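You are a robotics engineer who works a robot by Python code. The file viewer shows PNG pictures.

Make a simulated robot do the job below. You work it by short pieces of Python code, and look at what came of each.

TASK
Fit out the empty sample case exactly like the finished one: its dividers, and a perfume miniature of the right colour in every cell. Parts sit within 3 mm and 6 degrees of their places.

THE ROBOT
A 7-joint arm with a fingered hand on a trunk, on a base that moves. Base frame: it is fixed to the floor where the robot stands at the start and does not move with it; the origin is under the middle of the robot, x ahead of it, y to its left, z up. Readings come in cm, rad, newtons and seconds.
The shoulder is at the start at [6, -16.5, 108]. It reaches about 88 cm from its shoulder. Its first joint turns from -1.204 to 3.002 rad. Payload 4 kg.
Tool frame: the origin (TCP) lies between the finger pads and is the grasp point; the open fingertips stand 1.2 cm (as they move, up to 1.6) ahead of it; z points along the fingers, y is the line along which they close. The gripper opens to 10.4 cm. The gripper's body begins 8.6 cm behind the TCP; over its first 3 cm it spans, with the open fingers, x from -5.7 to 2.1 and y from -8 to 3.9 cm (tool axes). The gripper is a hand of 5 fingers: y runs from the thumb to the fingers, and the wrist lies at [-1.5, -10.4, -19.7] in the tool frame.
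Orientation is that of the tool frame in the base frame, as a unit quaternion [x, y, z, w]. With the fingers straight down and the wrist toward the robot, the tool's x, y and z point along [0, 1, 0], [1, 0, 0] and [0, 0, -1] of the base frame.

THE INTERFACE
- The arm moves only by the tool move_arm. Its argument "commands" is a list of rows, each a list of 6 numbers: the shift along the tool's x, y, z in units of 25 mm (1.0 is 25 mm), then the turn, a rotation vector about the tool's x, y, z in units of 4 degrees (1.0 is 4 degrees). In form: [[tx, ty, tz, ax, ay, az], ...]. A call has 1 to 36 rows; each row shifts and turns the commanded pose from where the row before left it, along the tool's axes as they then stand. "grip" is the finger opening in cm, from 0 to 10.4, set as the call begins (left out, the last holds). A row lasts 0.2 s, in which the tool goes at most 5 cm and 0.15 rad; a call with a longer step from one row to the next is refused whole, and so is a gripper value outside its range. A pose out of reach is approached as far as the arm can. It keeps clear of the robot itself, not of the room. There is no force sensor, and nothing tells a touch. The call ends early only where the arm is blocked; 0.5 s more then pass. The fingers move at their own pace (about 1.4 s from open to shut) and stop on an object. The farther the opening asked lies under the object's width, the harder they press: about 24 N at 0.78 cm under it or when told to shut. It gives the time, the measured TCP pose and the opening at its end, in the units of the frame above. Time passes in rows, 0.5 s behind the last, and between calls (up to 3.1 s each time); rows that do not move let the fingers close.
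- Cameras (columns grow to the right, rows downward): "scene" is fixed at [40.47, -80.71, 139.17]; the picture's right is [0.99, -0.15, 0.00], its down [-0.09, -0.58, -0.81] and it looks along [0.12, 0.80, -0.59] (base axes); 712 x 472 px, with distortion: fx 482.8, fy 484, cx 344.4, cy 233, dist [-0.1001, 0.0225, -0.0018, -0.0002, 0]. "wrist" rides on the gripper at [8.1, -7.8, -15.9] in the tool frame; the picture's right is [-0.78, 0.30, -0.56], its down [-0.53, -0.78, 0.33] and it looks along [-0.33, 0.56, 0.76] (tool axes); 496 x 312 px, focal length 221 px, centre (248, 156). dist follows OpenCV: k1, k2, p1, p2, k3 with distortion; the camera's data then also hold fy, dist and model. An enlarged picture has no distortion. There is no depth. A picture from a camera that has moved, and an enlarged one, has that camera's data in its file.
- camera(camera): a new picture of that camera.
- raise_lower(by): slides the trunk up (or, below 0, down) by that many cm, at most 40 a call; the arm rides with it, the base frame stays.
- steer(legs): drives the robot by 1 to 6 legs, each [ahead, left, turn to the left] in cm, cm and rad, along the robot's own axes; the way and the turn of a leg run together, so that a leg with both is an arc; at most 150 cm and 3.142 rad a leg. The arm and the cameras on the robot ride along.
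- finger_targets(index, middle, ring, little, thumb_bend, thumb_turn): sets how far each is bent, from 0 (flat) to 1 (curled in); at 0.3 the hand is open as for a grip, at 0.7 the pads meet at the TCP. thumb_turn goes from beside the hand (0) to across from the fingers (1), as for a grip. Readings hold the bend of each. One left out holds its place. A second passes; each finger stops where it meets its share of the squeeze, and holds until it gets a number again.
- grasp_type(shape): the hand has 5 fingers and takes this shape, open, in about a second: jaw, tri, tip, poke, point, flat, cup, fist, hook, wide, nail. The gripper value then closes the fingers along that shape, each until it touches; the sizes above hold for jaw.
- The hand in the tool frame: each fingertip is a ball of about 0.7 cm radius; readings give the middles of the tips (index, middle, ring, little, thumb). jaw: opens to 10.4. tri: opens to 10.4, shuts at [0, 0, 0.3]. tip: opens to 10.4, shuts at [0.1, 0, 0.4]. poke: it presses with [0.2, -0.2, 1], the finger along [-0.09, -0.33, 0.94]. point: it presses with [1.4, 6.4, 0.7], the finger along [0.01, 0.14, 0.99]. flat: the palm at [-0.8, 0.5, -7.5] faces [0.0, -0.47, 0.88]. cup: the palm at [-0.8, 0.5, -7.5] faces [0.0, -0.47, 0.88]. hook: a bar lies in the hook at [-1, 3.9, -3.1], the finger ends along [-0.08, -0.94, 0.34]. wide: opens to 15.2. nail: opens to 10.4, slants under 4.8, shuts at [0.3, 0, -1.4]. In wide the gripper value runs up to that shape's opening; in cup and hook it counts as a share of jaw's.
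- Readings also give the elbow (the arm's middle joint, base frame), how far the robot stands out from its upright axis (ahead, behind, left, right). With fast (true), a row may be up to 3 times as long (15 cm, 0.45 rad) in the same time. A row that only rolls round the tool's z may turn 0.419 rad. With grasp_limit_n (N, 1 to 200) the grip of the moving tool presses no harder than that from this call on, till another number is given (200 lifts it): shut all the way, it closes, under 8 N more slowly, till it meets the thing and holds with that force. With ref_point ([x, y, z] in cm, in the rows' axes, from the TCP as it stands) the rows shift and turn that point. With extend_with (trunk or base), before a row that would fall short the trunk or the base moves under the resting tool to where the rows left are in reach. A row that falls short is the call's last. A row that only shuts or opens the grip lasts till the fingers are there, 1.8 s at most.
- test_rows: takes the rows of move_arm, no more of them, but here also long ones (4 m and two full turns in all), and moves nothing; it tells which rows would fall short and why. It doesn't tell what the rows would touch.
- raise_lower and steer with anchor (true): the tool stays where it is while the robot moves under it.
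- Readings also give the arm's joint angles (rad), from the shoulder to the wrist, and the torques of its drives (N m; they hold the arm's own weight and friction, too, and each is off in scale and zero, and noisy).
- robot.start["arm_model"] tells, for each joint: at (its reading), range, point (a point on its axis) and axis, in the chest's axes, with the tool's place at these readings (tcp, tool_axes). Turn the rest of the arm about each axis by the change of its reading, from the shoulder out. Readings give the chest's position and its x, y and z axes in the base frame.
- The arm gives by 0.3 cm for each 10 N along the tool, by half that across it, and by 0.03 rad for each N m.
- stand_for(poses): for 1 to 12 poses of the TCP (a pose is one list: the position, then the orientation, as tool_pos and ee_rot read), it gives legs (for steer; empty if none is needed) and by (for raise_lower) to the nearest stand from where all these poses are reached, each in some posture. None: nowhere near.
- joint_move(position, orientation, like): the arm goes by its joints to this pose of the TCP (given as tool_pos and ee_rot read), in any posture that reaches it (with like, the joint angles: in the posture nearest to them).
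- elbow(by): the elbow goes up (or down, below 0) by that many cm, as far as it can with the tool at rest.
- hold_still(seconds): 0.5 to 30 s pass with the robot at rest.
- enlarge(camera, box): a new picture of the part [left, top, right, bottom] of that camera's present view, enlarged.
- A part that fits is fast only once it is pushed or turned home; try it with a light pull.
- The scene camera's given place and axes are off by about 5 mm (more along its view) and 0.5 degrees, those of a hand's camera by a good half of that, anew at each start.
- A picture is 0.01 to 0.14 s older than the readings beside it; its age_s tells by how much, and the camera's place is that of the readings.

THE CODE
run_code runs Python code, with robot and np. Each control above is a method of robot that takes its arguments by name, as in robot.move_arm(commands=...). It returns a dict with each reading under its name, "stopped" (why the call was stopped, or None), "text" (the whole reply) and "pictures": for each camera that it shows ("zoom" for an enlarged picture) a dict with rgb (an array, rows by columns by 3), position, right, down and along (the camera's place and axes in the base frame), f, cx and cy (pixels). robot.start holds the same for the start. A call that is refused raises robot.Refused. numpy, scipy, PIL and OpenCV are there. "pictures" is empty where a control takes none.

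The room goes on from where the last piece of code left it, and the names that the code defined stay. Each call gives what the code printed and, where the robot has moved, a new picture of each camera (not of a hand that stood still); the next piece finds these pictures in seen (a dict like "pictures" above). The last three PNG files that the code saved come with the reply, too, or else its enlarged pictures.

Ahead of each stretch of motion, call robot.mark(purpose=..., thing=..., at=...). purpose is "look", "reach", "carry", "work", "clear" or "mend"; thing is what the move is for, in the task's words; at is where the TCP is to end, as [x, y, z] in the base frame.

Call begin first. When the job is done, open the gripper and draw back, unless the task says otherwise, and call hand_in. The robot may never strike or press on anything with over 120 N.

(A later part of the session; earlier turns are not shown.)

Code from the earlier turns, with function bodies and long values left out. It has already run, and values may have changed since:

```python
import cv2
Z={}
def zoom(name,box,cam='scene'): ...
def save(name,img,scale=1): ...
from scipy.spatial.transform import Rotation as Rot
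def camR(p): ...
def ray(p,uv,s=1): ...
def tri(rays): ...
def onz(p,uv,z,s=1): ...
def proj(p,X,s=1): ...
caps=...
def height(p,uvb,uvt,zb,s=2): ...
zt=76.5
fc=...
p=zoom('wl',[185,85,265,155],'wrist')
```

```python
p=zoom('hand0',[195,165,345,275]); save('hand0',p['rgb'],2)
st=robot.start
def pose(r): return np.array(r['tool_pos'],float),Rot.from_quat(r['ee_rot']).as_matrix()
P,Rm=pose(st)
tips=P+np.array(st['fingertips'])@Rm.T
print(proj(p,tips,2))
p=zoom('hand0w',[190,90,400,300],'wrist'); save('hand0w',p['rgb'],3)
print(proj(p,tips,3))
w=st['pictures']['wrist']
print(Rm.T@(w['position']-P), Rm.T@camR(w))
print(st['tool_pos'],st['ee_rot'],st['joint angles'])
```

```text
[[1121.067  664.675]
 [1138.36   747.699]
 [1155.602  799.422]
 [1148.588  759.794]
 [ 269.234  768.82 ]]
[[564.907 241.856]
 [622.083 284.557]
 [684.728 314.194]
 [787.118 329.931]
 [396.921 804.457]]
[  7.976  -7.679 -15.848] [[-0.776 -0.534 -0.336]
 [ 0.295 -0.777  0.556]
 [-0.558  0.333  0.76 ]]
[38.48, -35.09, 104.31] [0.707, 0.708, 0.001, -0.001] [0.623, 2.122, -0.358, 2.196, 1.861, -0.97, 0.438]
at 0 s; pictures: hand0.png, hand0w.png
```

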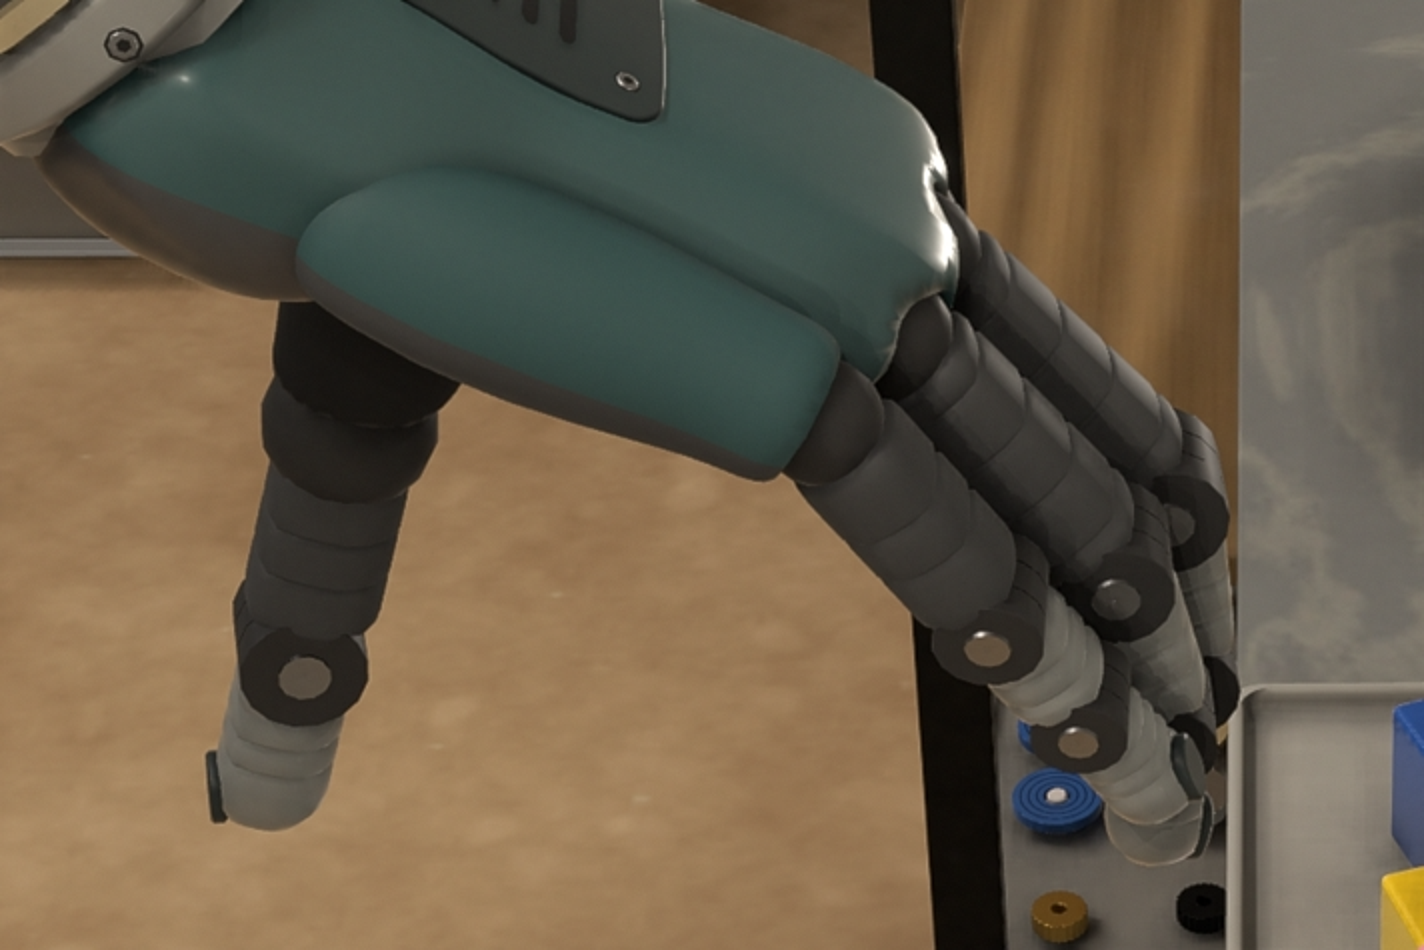

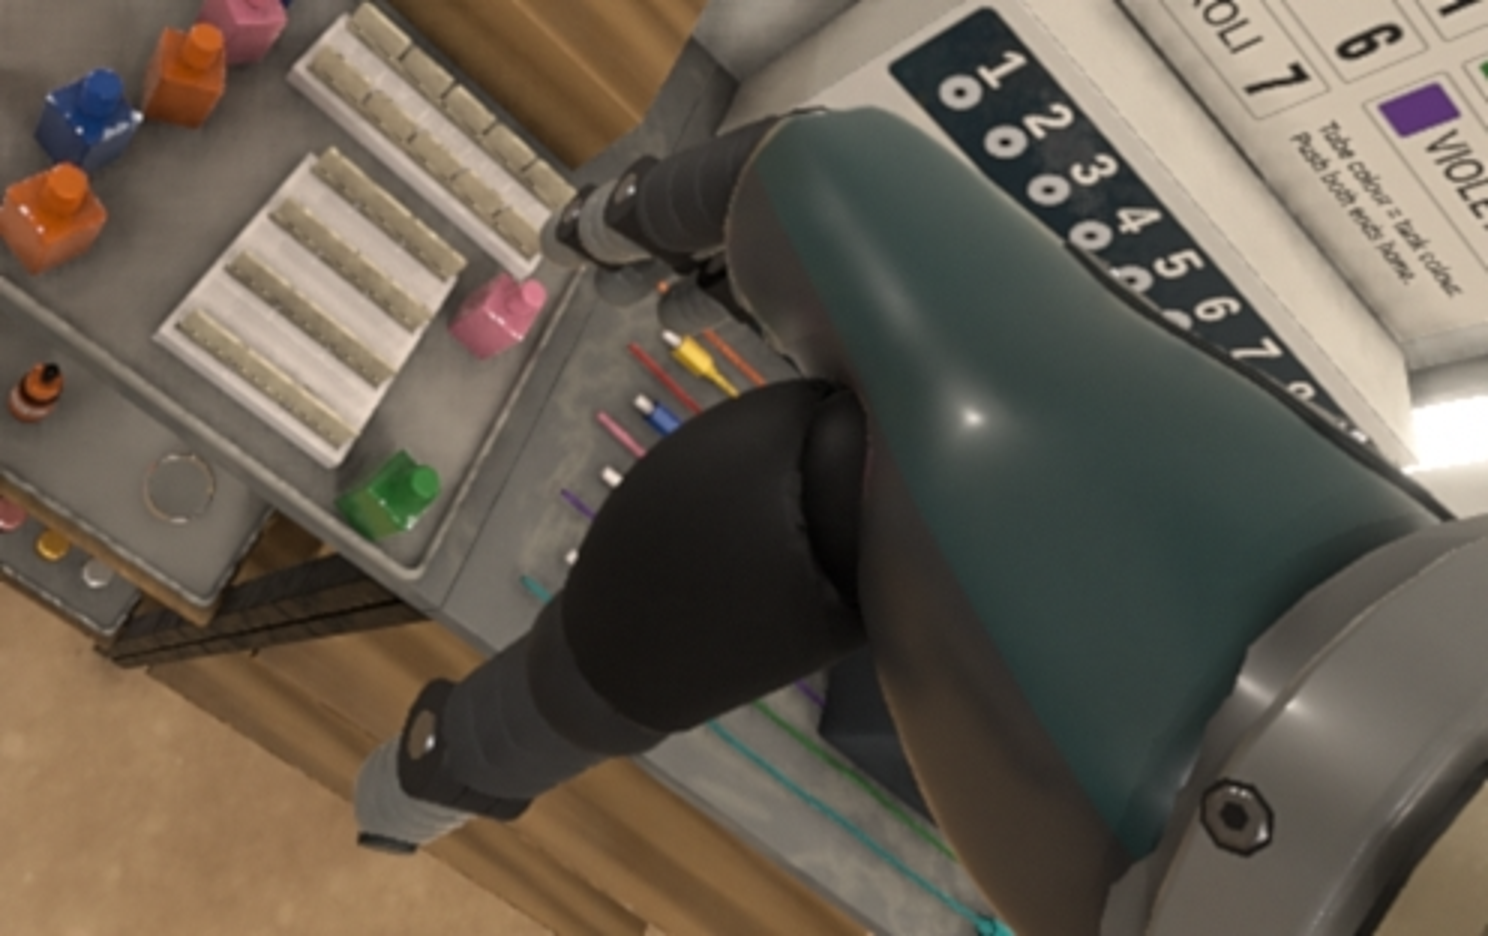

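```python
from scipy.spatial.transform import Slerp
import pickle
def Rdown(yaw_deg):
    # tool y at yaw from base x, z down
    a=np.radians(yaw_deg); y=np.array([np.cos(a),np.sin(a),0]); z=np.array([0,0,-1.]); return np.array([np.cross(y,z),y,z]).T
CMD={'P':np.array(st['tool_pos'],float),'R':Rot.from_quat(st['ee_rot']).as_matrix()}
LOG=[]
def blend(pts,rad):
    pts=[np.array(p,float) for p in pts]; out=[pts[0]]
    for i in range(1,len(pts)-1):
        a,b,c=pts[i-1],pts[i],pts[i+1]; r=rad[i-1] if hasattr(rad,'__len__') else rad
        la,lc=np.linalg.norm(a-b),np.linalg.norm(c-b)
        ra=min(r,la*(0.5 if i>1 else 0.95)); rc=min(r,lc*(0.5 if i<len(pts)-2 else 0.95))
        p0=b+(a-b)/la*ra; p2=b+(c-b)/lc*rc
        for t in np.linspace(0,1,15): out.append((1-t)**2*p0+2*t*(1-t)*b+t*t*p2)
    out.append(pts[-1]); out=np.array(out)
    s=np.r_[0,np.cumsum(np.linalg.norm(np.diff(out,axis=0),axis=1))]
    S=np.linspace(0,s[-1],400)
    return np.stack([np.interp(S,s,out[:,k]) for k in range(3)],1),S
def plan(wps,R1=None,vmax=4.0,v0=1.0,v1=0.8,acc=1.2,rad=4.0,rspan=(0,1),wmax=0.135,slow0=0,slow1=0,P0=None,R0=None):
    # speeds in cm per row
    P0=CMD['P'] if P0 is None else P0; R0=CMD['R'] if R0 is None else R0
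    R1=R0 if R1 is None else R1
    C,S=blend([P0]+list(wps),rad); L=max(S[-1],1e-6); S=np.linspace(0,L,400)
    rv=Rot.from_matrix(R0.T@R1).as_rotvec(); ang=np.linalg.norm(rv)
    u=np.clip((S/L-rspan[0])/(rspan[1]-rspan[0]),0,1); fr=0.5*u+0.5*(u*u*(3-2*u))
    v=np.minimum(vmax,np.minimum(np.sqrt(v0**2+2*acc*np.maximum(S-slow0,0)),np.sqrt(v1**2+2*acc*np.maximum(L-S-slow1,0))))
    dt=np.maximum(np.diff(S)/(0.5*(v[1:]+v[:-1])),np.diff(fr)*ang/wmax)+1e-9
    T=np.r_[0,np.cumsum(dt)]; n=max(1,int(np.ceil(T[-1]-1e-6)))
    ts=np.linspace(0,T[-1],n+1)[1:]
    return [(np.array([np.interp(t,T,C[:,k]) for k in range(3)]),R0@Rot.from_rotvec(rv*np.interp(t,T,fr)).as_matrix()) for t in ts]
def torows(poses):
    P,Rm=CMD['P'],CMD['R']; rows=[]
    for p,r in poses:
        rows.append([float(x) for x in np.r_[Rm.T@(p-P)/2.5,np.degrees(Rot.from_matrix(Rm.T@r).as_rotvec())/4]]); P,Rm=p,r
    return rows
def show(r):
    P,Rm=pose(r)
    print('t',r['time_s'],'stop',r['stopped'],'pos',P,'err',P-CMD['P'],'rerr',np.degrees(Rot.from_matrix(Rm@CMD['R'].T).as_rotvec()),'open',r['opening'])
def run(poses,**kw):
    global last
    r=robot.move_arm(commands=torows(poses),**kw)
    CMD['P'],CMD['R']=poses[-1][0].copy(),poses[-1][1].copy()
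    last=r; LOG.append((dict(CMD),r)); show(r)
    if r['stopped']: print(r['text'])
    return r
def stay(n=1): return [(CMD['P'].copy(),CMD['R'].copy())]*n
zt=80.35
for nm,a,b in [('long',(473,56),(641,752)),('long',(668,55),(872,747)),('sh',(241,104),(257,648)),('sh',(507,102),(551,645)),('sh',(773,100),(844,641)),('sh',(1039,97),(1136,638))]:
    A,B=onz(Z[nm],a,zt,2),onz(Z[nm],b,zt,2); d=A-B
    print(A,B,(A+B)/2,np.linalg.norm(d),np.degrees(np.arctan2(d[1],d[0]))-90)
ps=plan([[60,-36.5,93],[64.2,-36.8,86]],Rdown(-7.5),rad=8)
print(len(ps)); print(robot.test_rows(commands=torows(ps))['text'])
```

```text
[ 64.788 -29.214  80.35 ] [ 62.595 -44.892  80.35 ] [ 63.692 -37.053  80.35 ] 15.830586609995407 -7.962326283004302
[ 68.705 -29.792  80.35 ] [ 66.51 -45.4   80.35] [ 67.608 -37.596  80.35 ] 15.762218916908889 -8.004947772767864
[ 48.697 -30.362  80.35 ] [ 47.519 -39.022  80.35 ] [ 48.108 -34.692  80.35 ] 8.740484105103985 -7.746949113056459
[ 52.315 -30.885  80.35 ] [ 51.147 -39.539  80.35 ] [ 51.731 -35.212  80.35 ] 8.732368290243306 -7.685257924398485
[ 55.935 -31.408  80.35 ] [ 54.769 -40.039  80.35 ] [ 55.352 -35.724  80.35 ] 8.709447301596493 -7.6879694264883796
[ 59.562 -31.915  80.35 ] [ 58.38  -40.553  80.35 ] [ 58.971 -36.234  80.35 ] 8.71858471456411 -7.789144457561136
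11
every row is in reach
fingertips at the last pose, as now bent (base frame): [[70.1, -37.0, 85.6], [69.9, -38.7, 85.5], [69.7, -40.4, 85.9], [69.3, -41.8, 87.8], [58.4, -36.0, 85.7]]
at 0 s; pictures: scene, wrist
```

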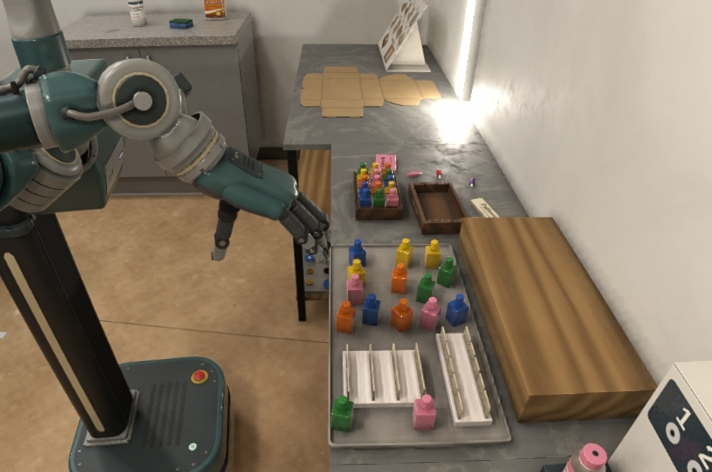

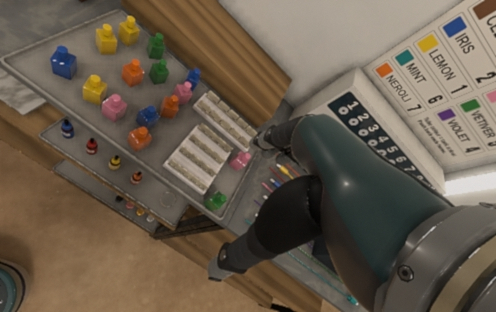

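```python
def ray(p,uv,s=1):
    u=uv[0]/s; v=uv[1]/s
    d=np.array([(u-p['cx'])/p['f'],(v-p['cy'])/p.get('fy',p['f']),1.])
    d=camR(p)@d
    return np.array(p['position'],float),d/np.linalg.norm(d)
def proj(p,X,s=1):
    X=np.atleast_2d(X); c=(X-np.array(p['position']))@camR(p)
    x=c[:,0]/c[:,2];y=c[:,1]/c[:,2]
    if 'dist' in p:
        k1,k2,p1,p2,k3=p['dist']; r2=x*x+y*y; f=1+k1*r2+k2*r2*r2+k3*r2**3
        x,y=x*f+2*p1*x*y+p2*(r2+2*x*x), y*f+p1*(r2+2*y*y)+2*p2*x*y
    return np.stack([(x*p['f']+p['cx'])*s,(y*p.get('fy',p['f'])+p['cy'])*s],1)
import os, time
def mosaic(cam,box,k):
    W,H=(712,472) if cam=='scene' else (496,312)
    l,t,r,b=max(0,box[0]),max(0,box[1]),min(W,box[2]),min(H,box[3])
    tw,th=W/k,H/k
    nx=max(1,int(np.ceil((r-l-tw)/(tw*0.88)))+1); ny=max(1,int(np.ceil((b-t-th)/(th*0.88)))+1)
    xs=np.linspace(l,r-tw,nx) if nx>1 else [min(max((l+r-tw)/2,0),W-tw)]
    ys=np.linspace(t,b-th,ny) if ny>1 else [min(max((t+b-th)/2,0),H-th)]
    tiles=[robot.enlarge(camera=cam,box=[float(x),float(y),float(x+tw),float(y+th)])['pictures']['zoom'] for y in ys for x in xs]
    if len(tiles)==1: return dict(tiles[0],cam=cam)
    f=float(np.mean([q['f'] for q in tiles]))
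    x0=min(-q['cx']/q['f'] for q in tiles);x1=max((q['rgb'].shape[1]-q['cx'])/q['f'] for q in tiles)
    y0=min(-q['cy']/q['f'] for q in tiles);y1=max((q['rgb'].shape[0]-q['cy'])/q['f'] for q in tiles)
    w,h=int((x1-x0)*f),int((y1-y0)*f); cx,cy=-x0*f,-y0*f
    acc=np.zeros((h,w,3),np.float32); wt=np.zeros((h,w),np.float32)
    for q in tiles:
        s=f/q['f']; hh,ww=q['rgb'].shape[:2]
        M=np.array([[s,0,(0.5-q['cx'])*s+cx-0.5],[0,s,(0.5-q['cy'])*s+cy-0.5]])
        m=np.minimum.outer(np.minimum(np.arange(hh),np.arange(hh)[::-1]),np.minimum(np.arange(ww),np.arange(ww)[::-1])).astype(np.float32).clip(0,20)**2
        mm=cv2.warpAffine(m,M,(w,h)); acc+=cv2.warpAffine(q['rgb'].astype(np.float32),M,(w,h),flags=cv2.INTER_CUBIC,borderMode=cv2.BORDER_REPLICATE)*mm[...,None]; wt+=mm
    out=dict(tiles[0]); out.update(rgb=(acc/np.maximum(wt,1e-6)[...,None]).clip(0,255).astype(np.uint8),f=f,cx=cx,cy=cy,cam=cam)
    return out
t0=time.time()
V={}
V['s0']=mosaic('scene',[322,145,520,448],6)
V['w0']=mosaic('wrist',[0,0,270,230],5)
V['s0hand']=mosaic('scene',[195,165,345,275],6)
V['w0hand']=mosaic('wrist',[195,110,330,295],4)
print(time.time()-t0, V['s0']['rgb'].shape,V['w0']['rgb'].shape)
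save('s0',V['s0']['rgb']); save('w0',V['w0']['rgb'])
```

```text
32.047642946243286 (1822, 1212, 3) (1149, 1350, 3)
at 0 s; pictures: s0.png, w0.png
```

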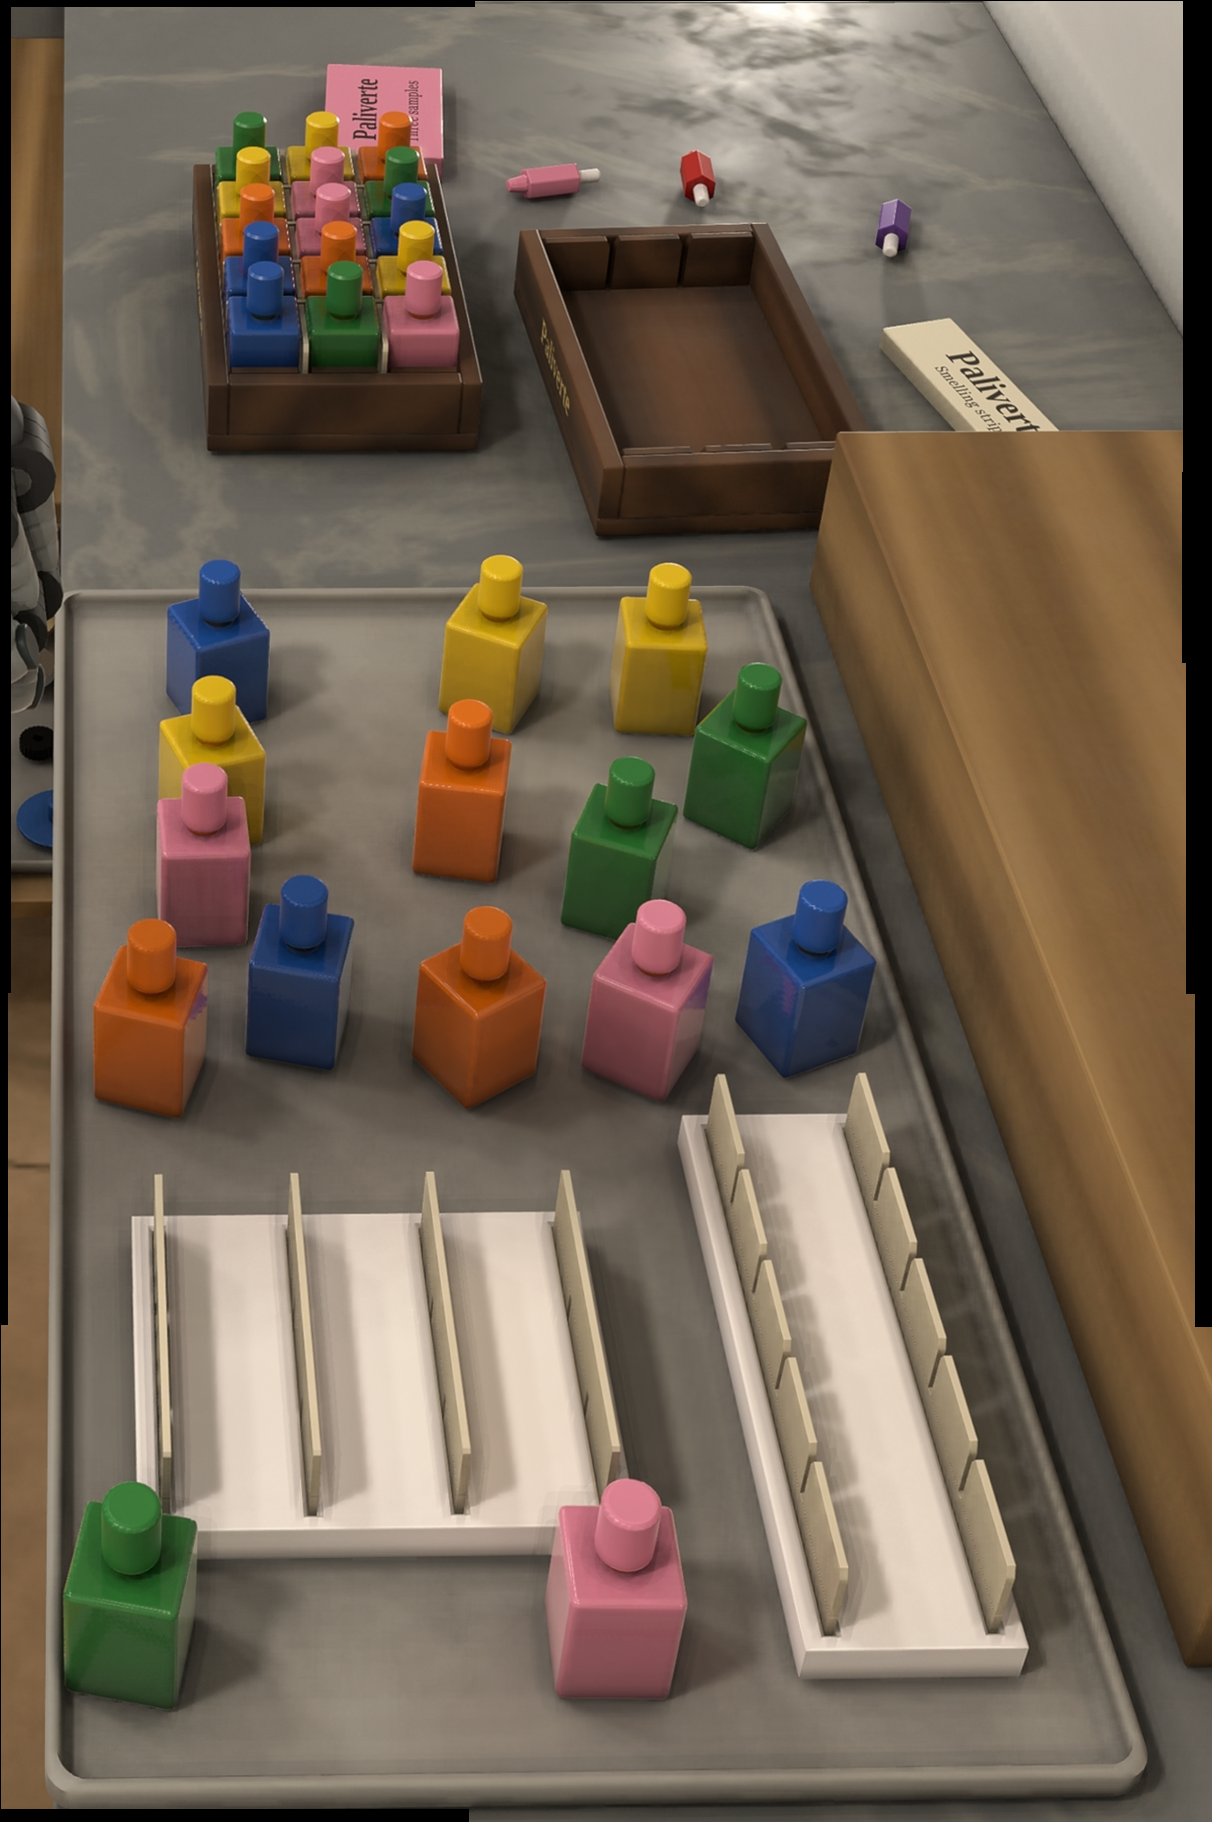

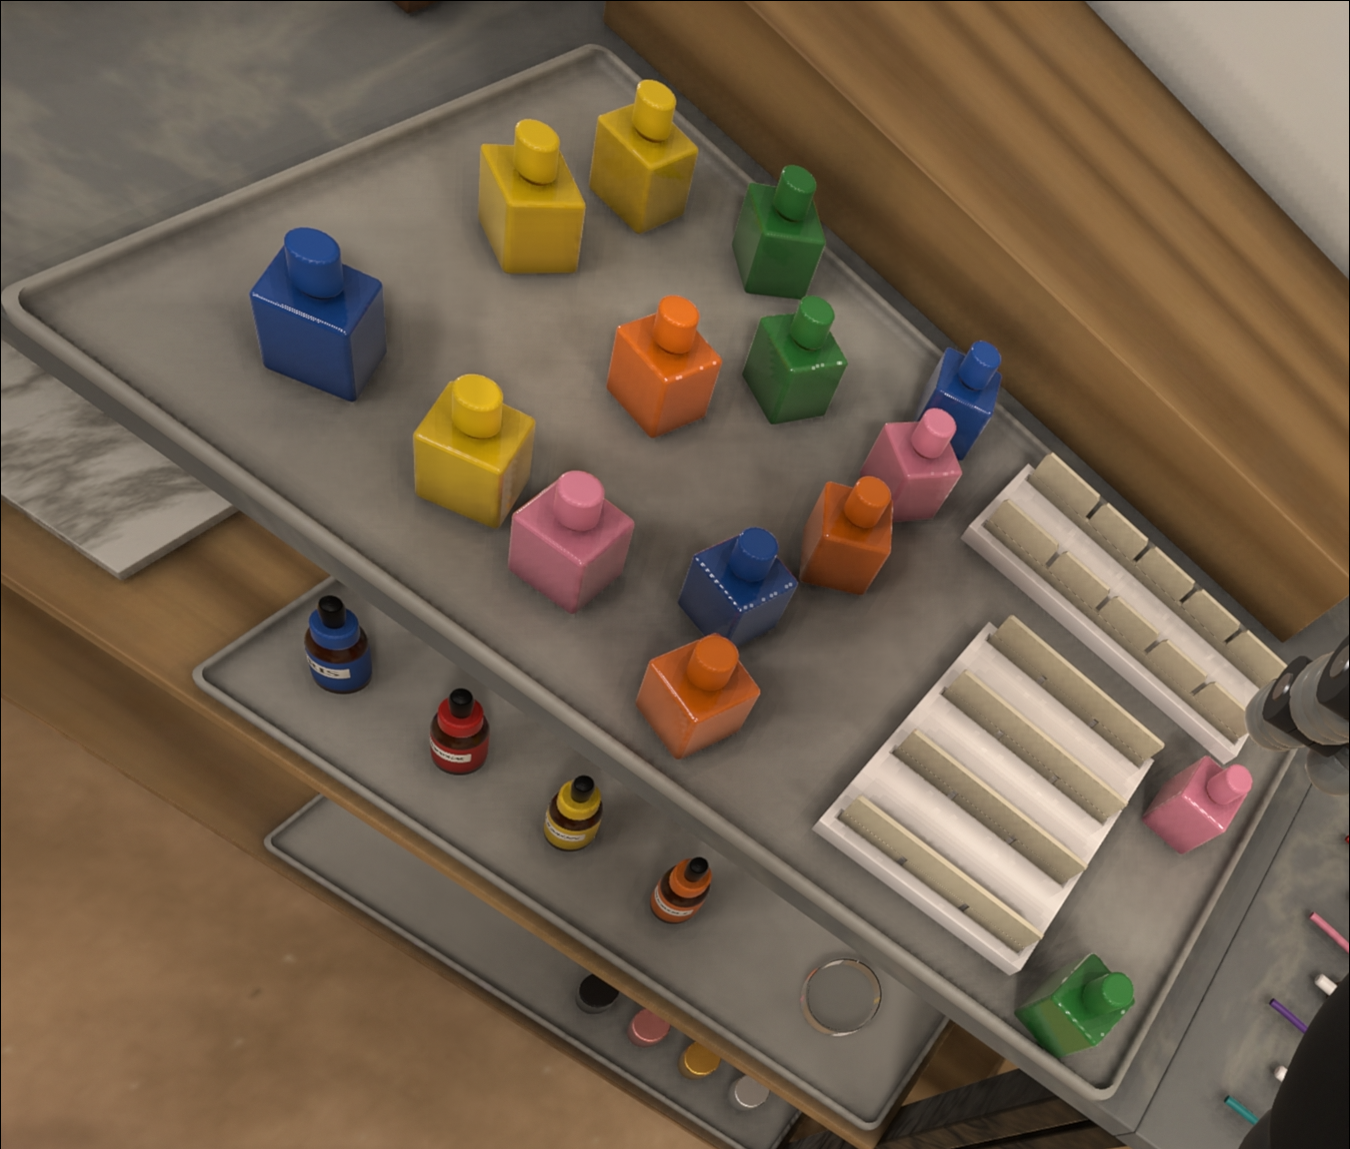

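```python
robot.mark(purpose='reach',thing='first long divider',at=[63.7,-36.8,79.9])
r=robot.grasp_type(shape='tri'); print(r['fingertips'],r['bend'],r['opening'])
ps=plan([[62.5,-36.7,93],[63.7,-36.8,85]],Rdown(-8),rad=10)
r=run(ps,grip=2.2)
print(r['text'])
```

```text
[[0.77, 5.74, 0.33], [-0.91, 5.87, 0.46], [-2.49, -0.8, -4.9], [-3.62, -0.86, -5.59], [0.01, -5.89, 0.17]] [0.31, 0.3, 0.92, 0.92, 0.3, 0.97] 10.23
t 4.2 stop None pos [ 63.74 -37.    85.12] err [ 0.04 -0.2   0.12] rerr [0.086 0.075 0.135] open 2.18
time_s: 4.2
tool_pos: [63.74, -37.0, 85.12]
ee_rot: [0.754, 0.657, 0.0, -0.001]
opening: 2.18
shape: tri
bend: [0.61, 0.62, 0.95, 0.96, 0.61, 1.0]
fingertips: [[0.95, 1.78, 0.43], [-0.94, 1.83, 0.4], [-2.55, -0.71, -5.51], [-3.66, -0.86, -6.24], [0.0, -1.89, 0.36]]
joint angles: [-0.89, 2.334, 0.335, 1.492, 1.663, -0.422, 0.754]
joint torques: [12.02, 4.52, 2.63, -3.19, -0.03, 0.67, -0.17]
elbow: [25.95, -40.65, 121.38]
joints allow a turn about the tool's z of: [1.222, 0.0]
trunk travel left (down, up): [-57.5, 33.5]
robot x, y, heading: [-0.06, 0.02, 0.003]
stands out: [69.3, 24.0, 24.0, 48.4]
chest position: [0.31, -0.39, 108.03]
chest axes: [[1.0, 0.0, -0.0026], [0.0, 1.0, 0.0034], [0.0026, -0.0034, 1.0]]
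at 4 s; pictures: scene, wrist
```

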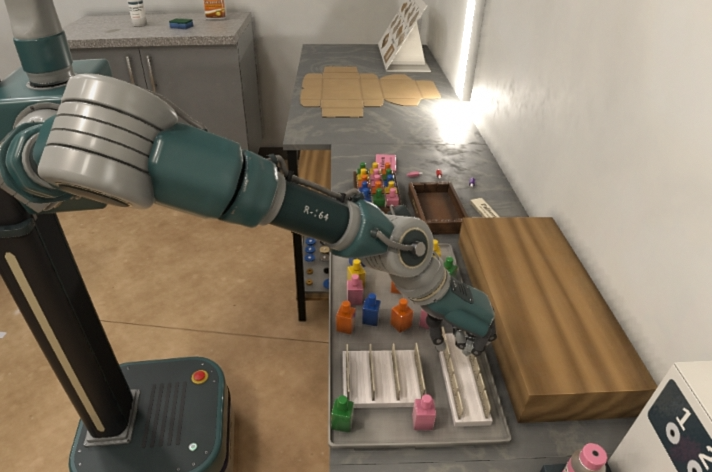

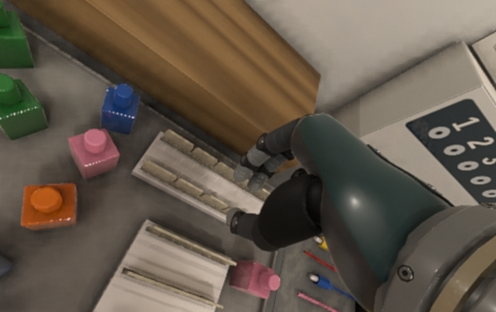

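```python
V['w1']=mosaic('wrist',[0,0,300,312],3); V['w1']['read']=r; V['w0']['read']=st
V['s1hand']=mosaic('scene',[415,300,505,365],6)
V['w1hand']=mosaic('wrist',[205,130,305,250],4)
save('a',V['w1']['rgb'],1.5); save('b',V['s1hand']['rgb'],2); save('c',V['w1hand']['rgb'],2)
P,Rm=pose(r); w=r['pictures']['wrist']
print(Rm.T@(w['position']-P), Rm.T@camR(w))
tips=P+np.array(r['fingertips'])@Rm.T
print(proj(V['s1hand'],tips,2)); print(proj(V['w1hand'],tips,2))
print(V['w1']['position'],w['position'],r['tool_pos'],r['ee_rot'])
```

```text
Traceback (most recent call last):
  File "code10", line 5, in <module>
    P,Rm=pose(r); w=r['pictures']['wrist']
                    ~~~~~~~~~~~~~^^^^^^^^^
KeyError: 'wrist'
at 4 s; pictures: a.png, b.png, c.png
```

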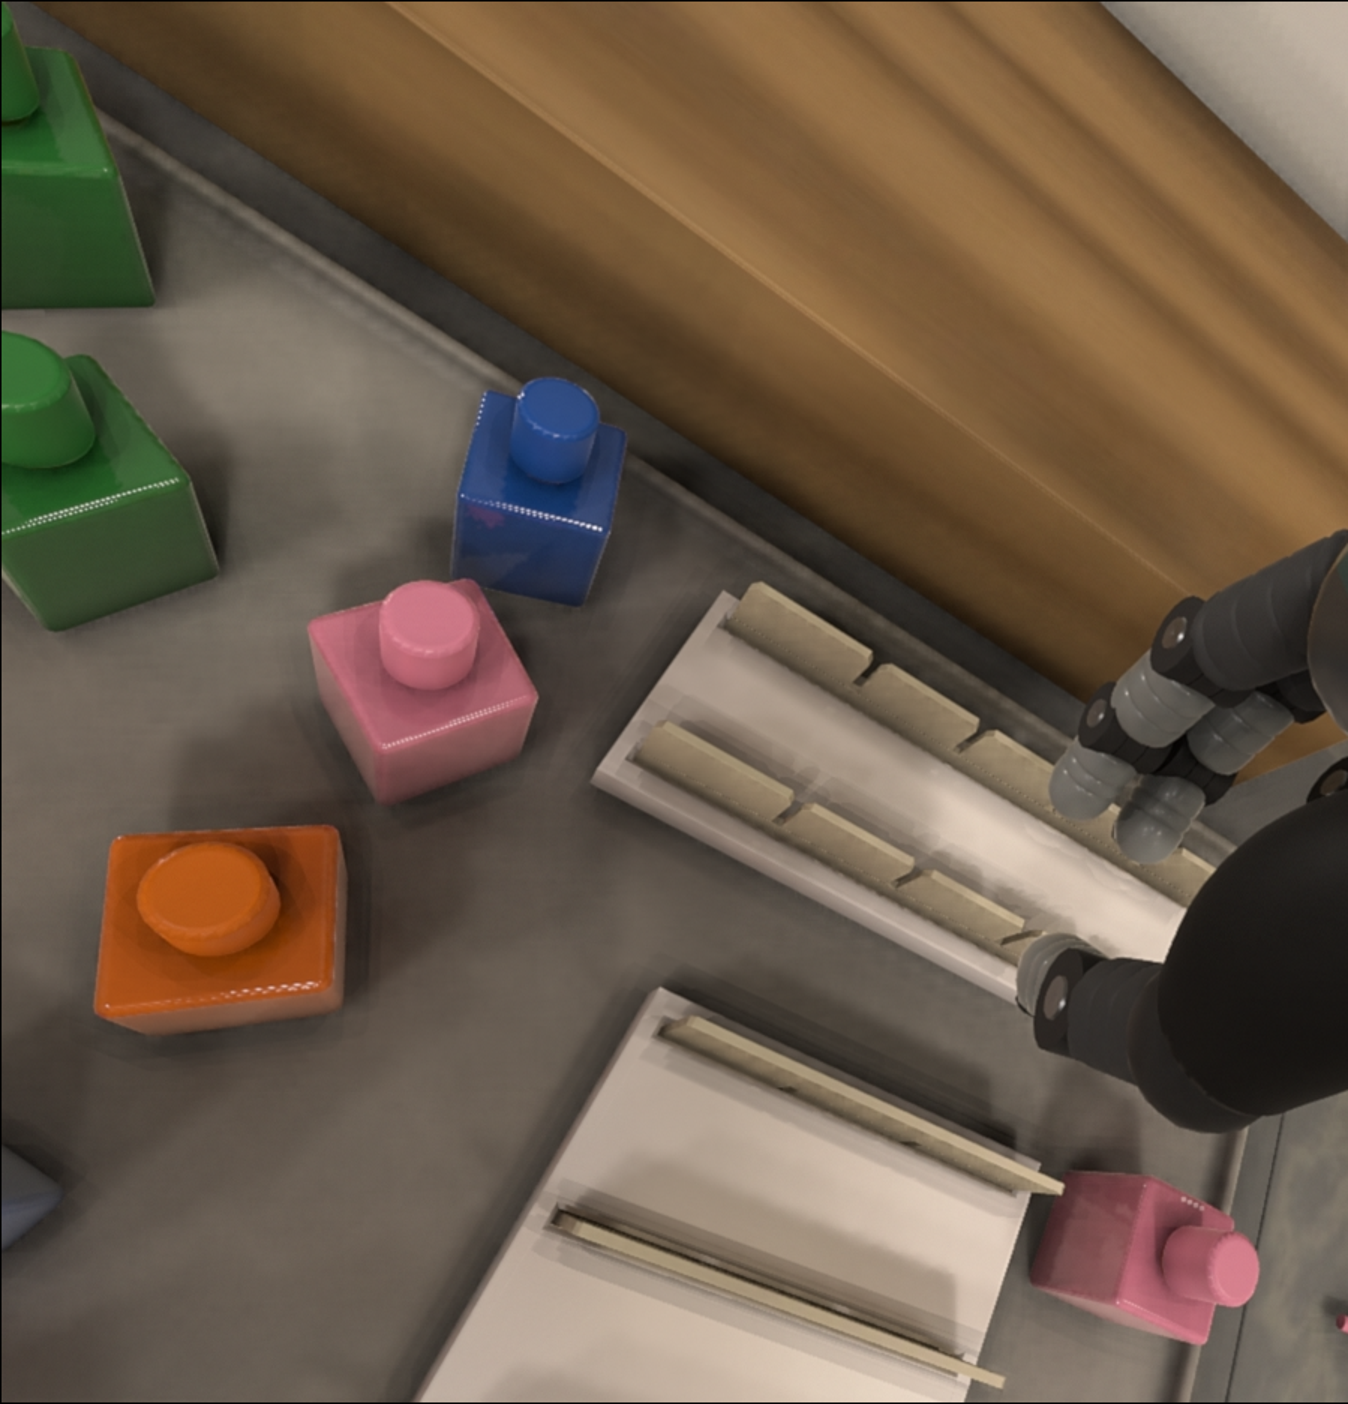

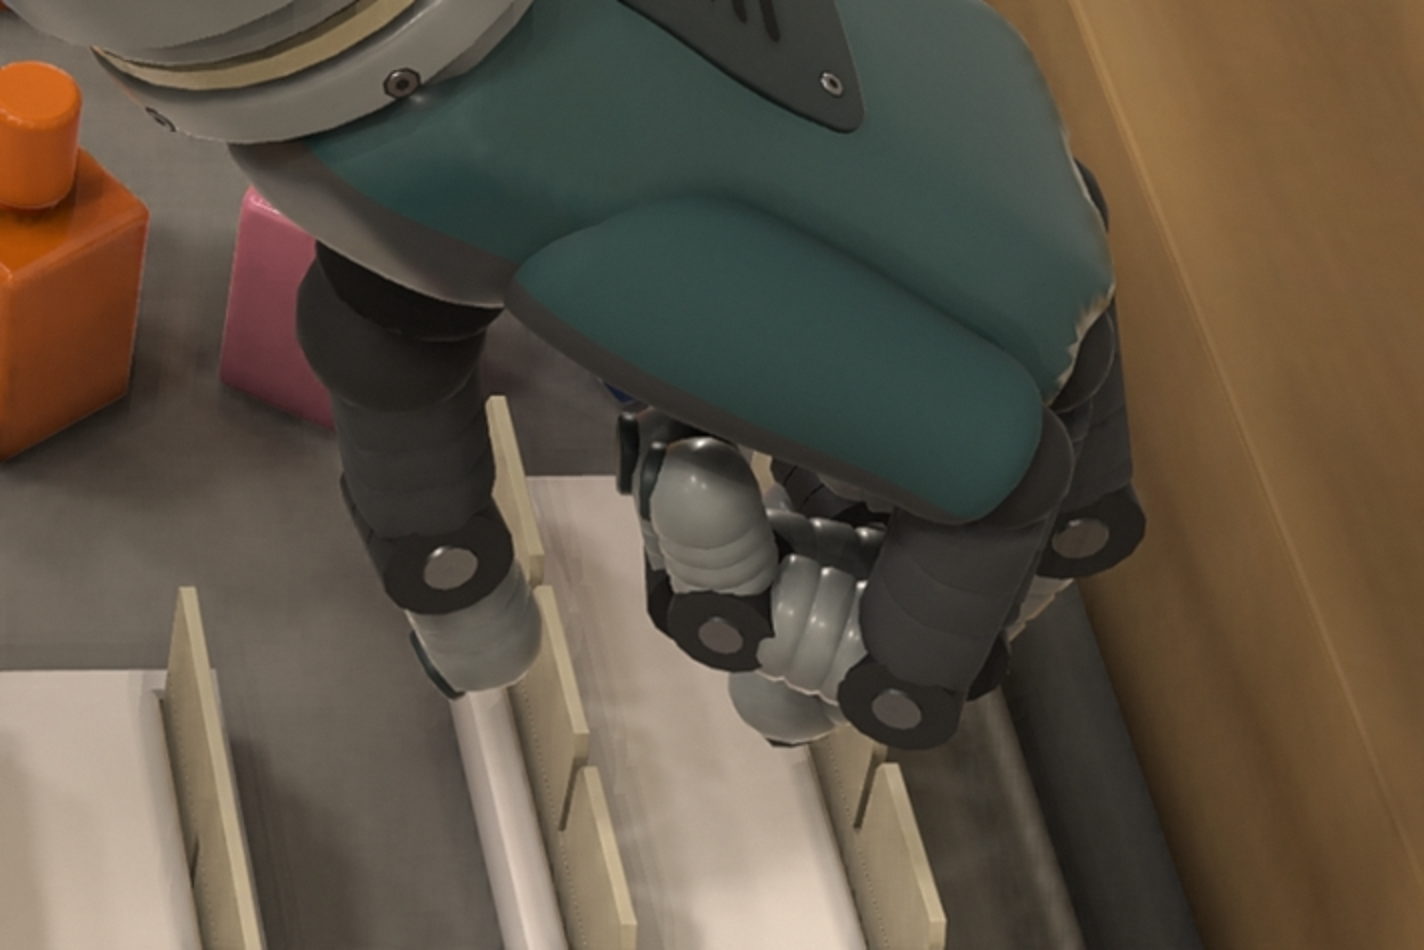

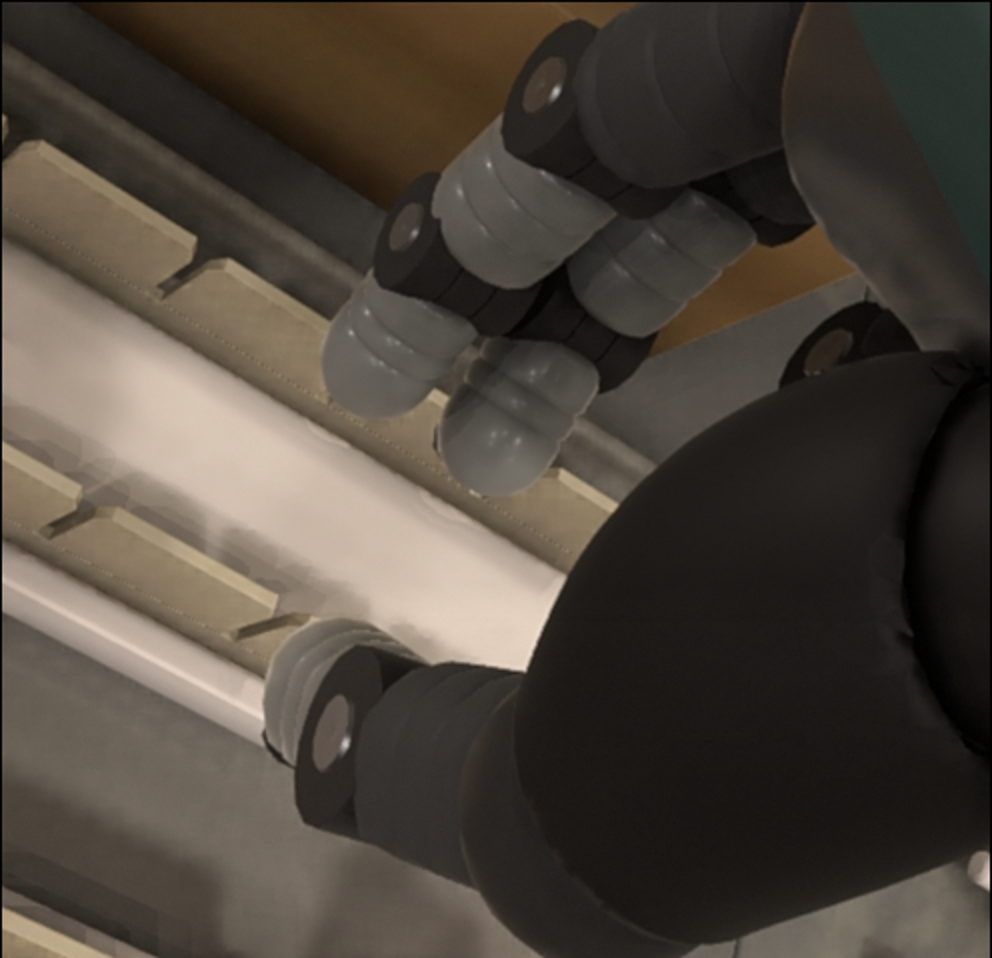

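```python
print(r['pictures'].keys(), seen.keys())
P,Rm=pose(r); w=V['w1']
print(Rm.T@(w['position']-P), Rm.T@camR(w))
tips=P+np.array(r['fingertips'])@Rm.T
print(proj(V['s1hand'],tips,2)); print(proj(V['w1hand'],tips,2))
print(V['w1']['position'],seen['wrist']['position'],r['tool_pos'],r['ee_rot'])
rc=robot.camera(camera='wrist'); print(rc['text']); print({a:b for a,b in rc['pictures']['wrist'].items() if a!='rgb'})
print({a:b for a,b in w.items() if a not in('rgb','read')})
```

```text
dict_keys([]) dict_keys(['scene', 'wrist'])
[  8.093  -7.802 -16.018] [[-0.777 -0.534 -0.332]
 [ 0.296 -0.776  0.556]
 [-0.555  0.334  0.762]]
[[780.199 565.116]
 [818.791 681.88 ]
 [710.763 453.659]
 [727.932 483.934]
 [504.07  623.619]]
[[ 374.85   371.402]
 [ 503.835  447.808]
 [ 957.315  629.005]
 [1108.57   690.563]
 [ 338.983  706.274]]
[ 57.14 -27.94 101.16] [ 57.14 -27.94 101.16] [63.74, -37.0, 85.12] [0.754, 0.657, 0.0, -0.001]
taken
{'position': array([ 57.14, -27.94, 101.16]), 'right': array([ 0.188, -0.811,  0.554]), 'down': array([-0.843, -0.423, -0.334]), 'along': array([ 0.505, -0.404, -0.763]), 'f': 220.8, 'cx': 248.0, 'cy': 156.0, 'age_s': 0.138}
{'position': array([ 57.14, -27.94, 101.16]), 'right': array([ 0.188, -0.811,  0.554]), 'down': array([-0.843, -0.423, -0.334]), 'along': array([ 0.505, -0.404, -0.763]), 'f': 662.3, 'cx': 744.0, 'cy': 468.0, 'age_s': 0.138, 'cam': 'wrist'}
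at 4 s; pictures: none, as the robot has not moved
```

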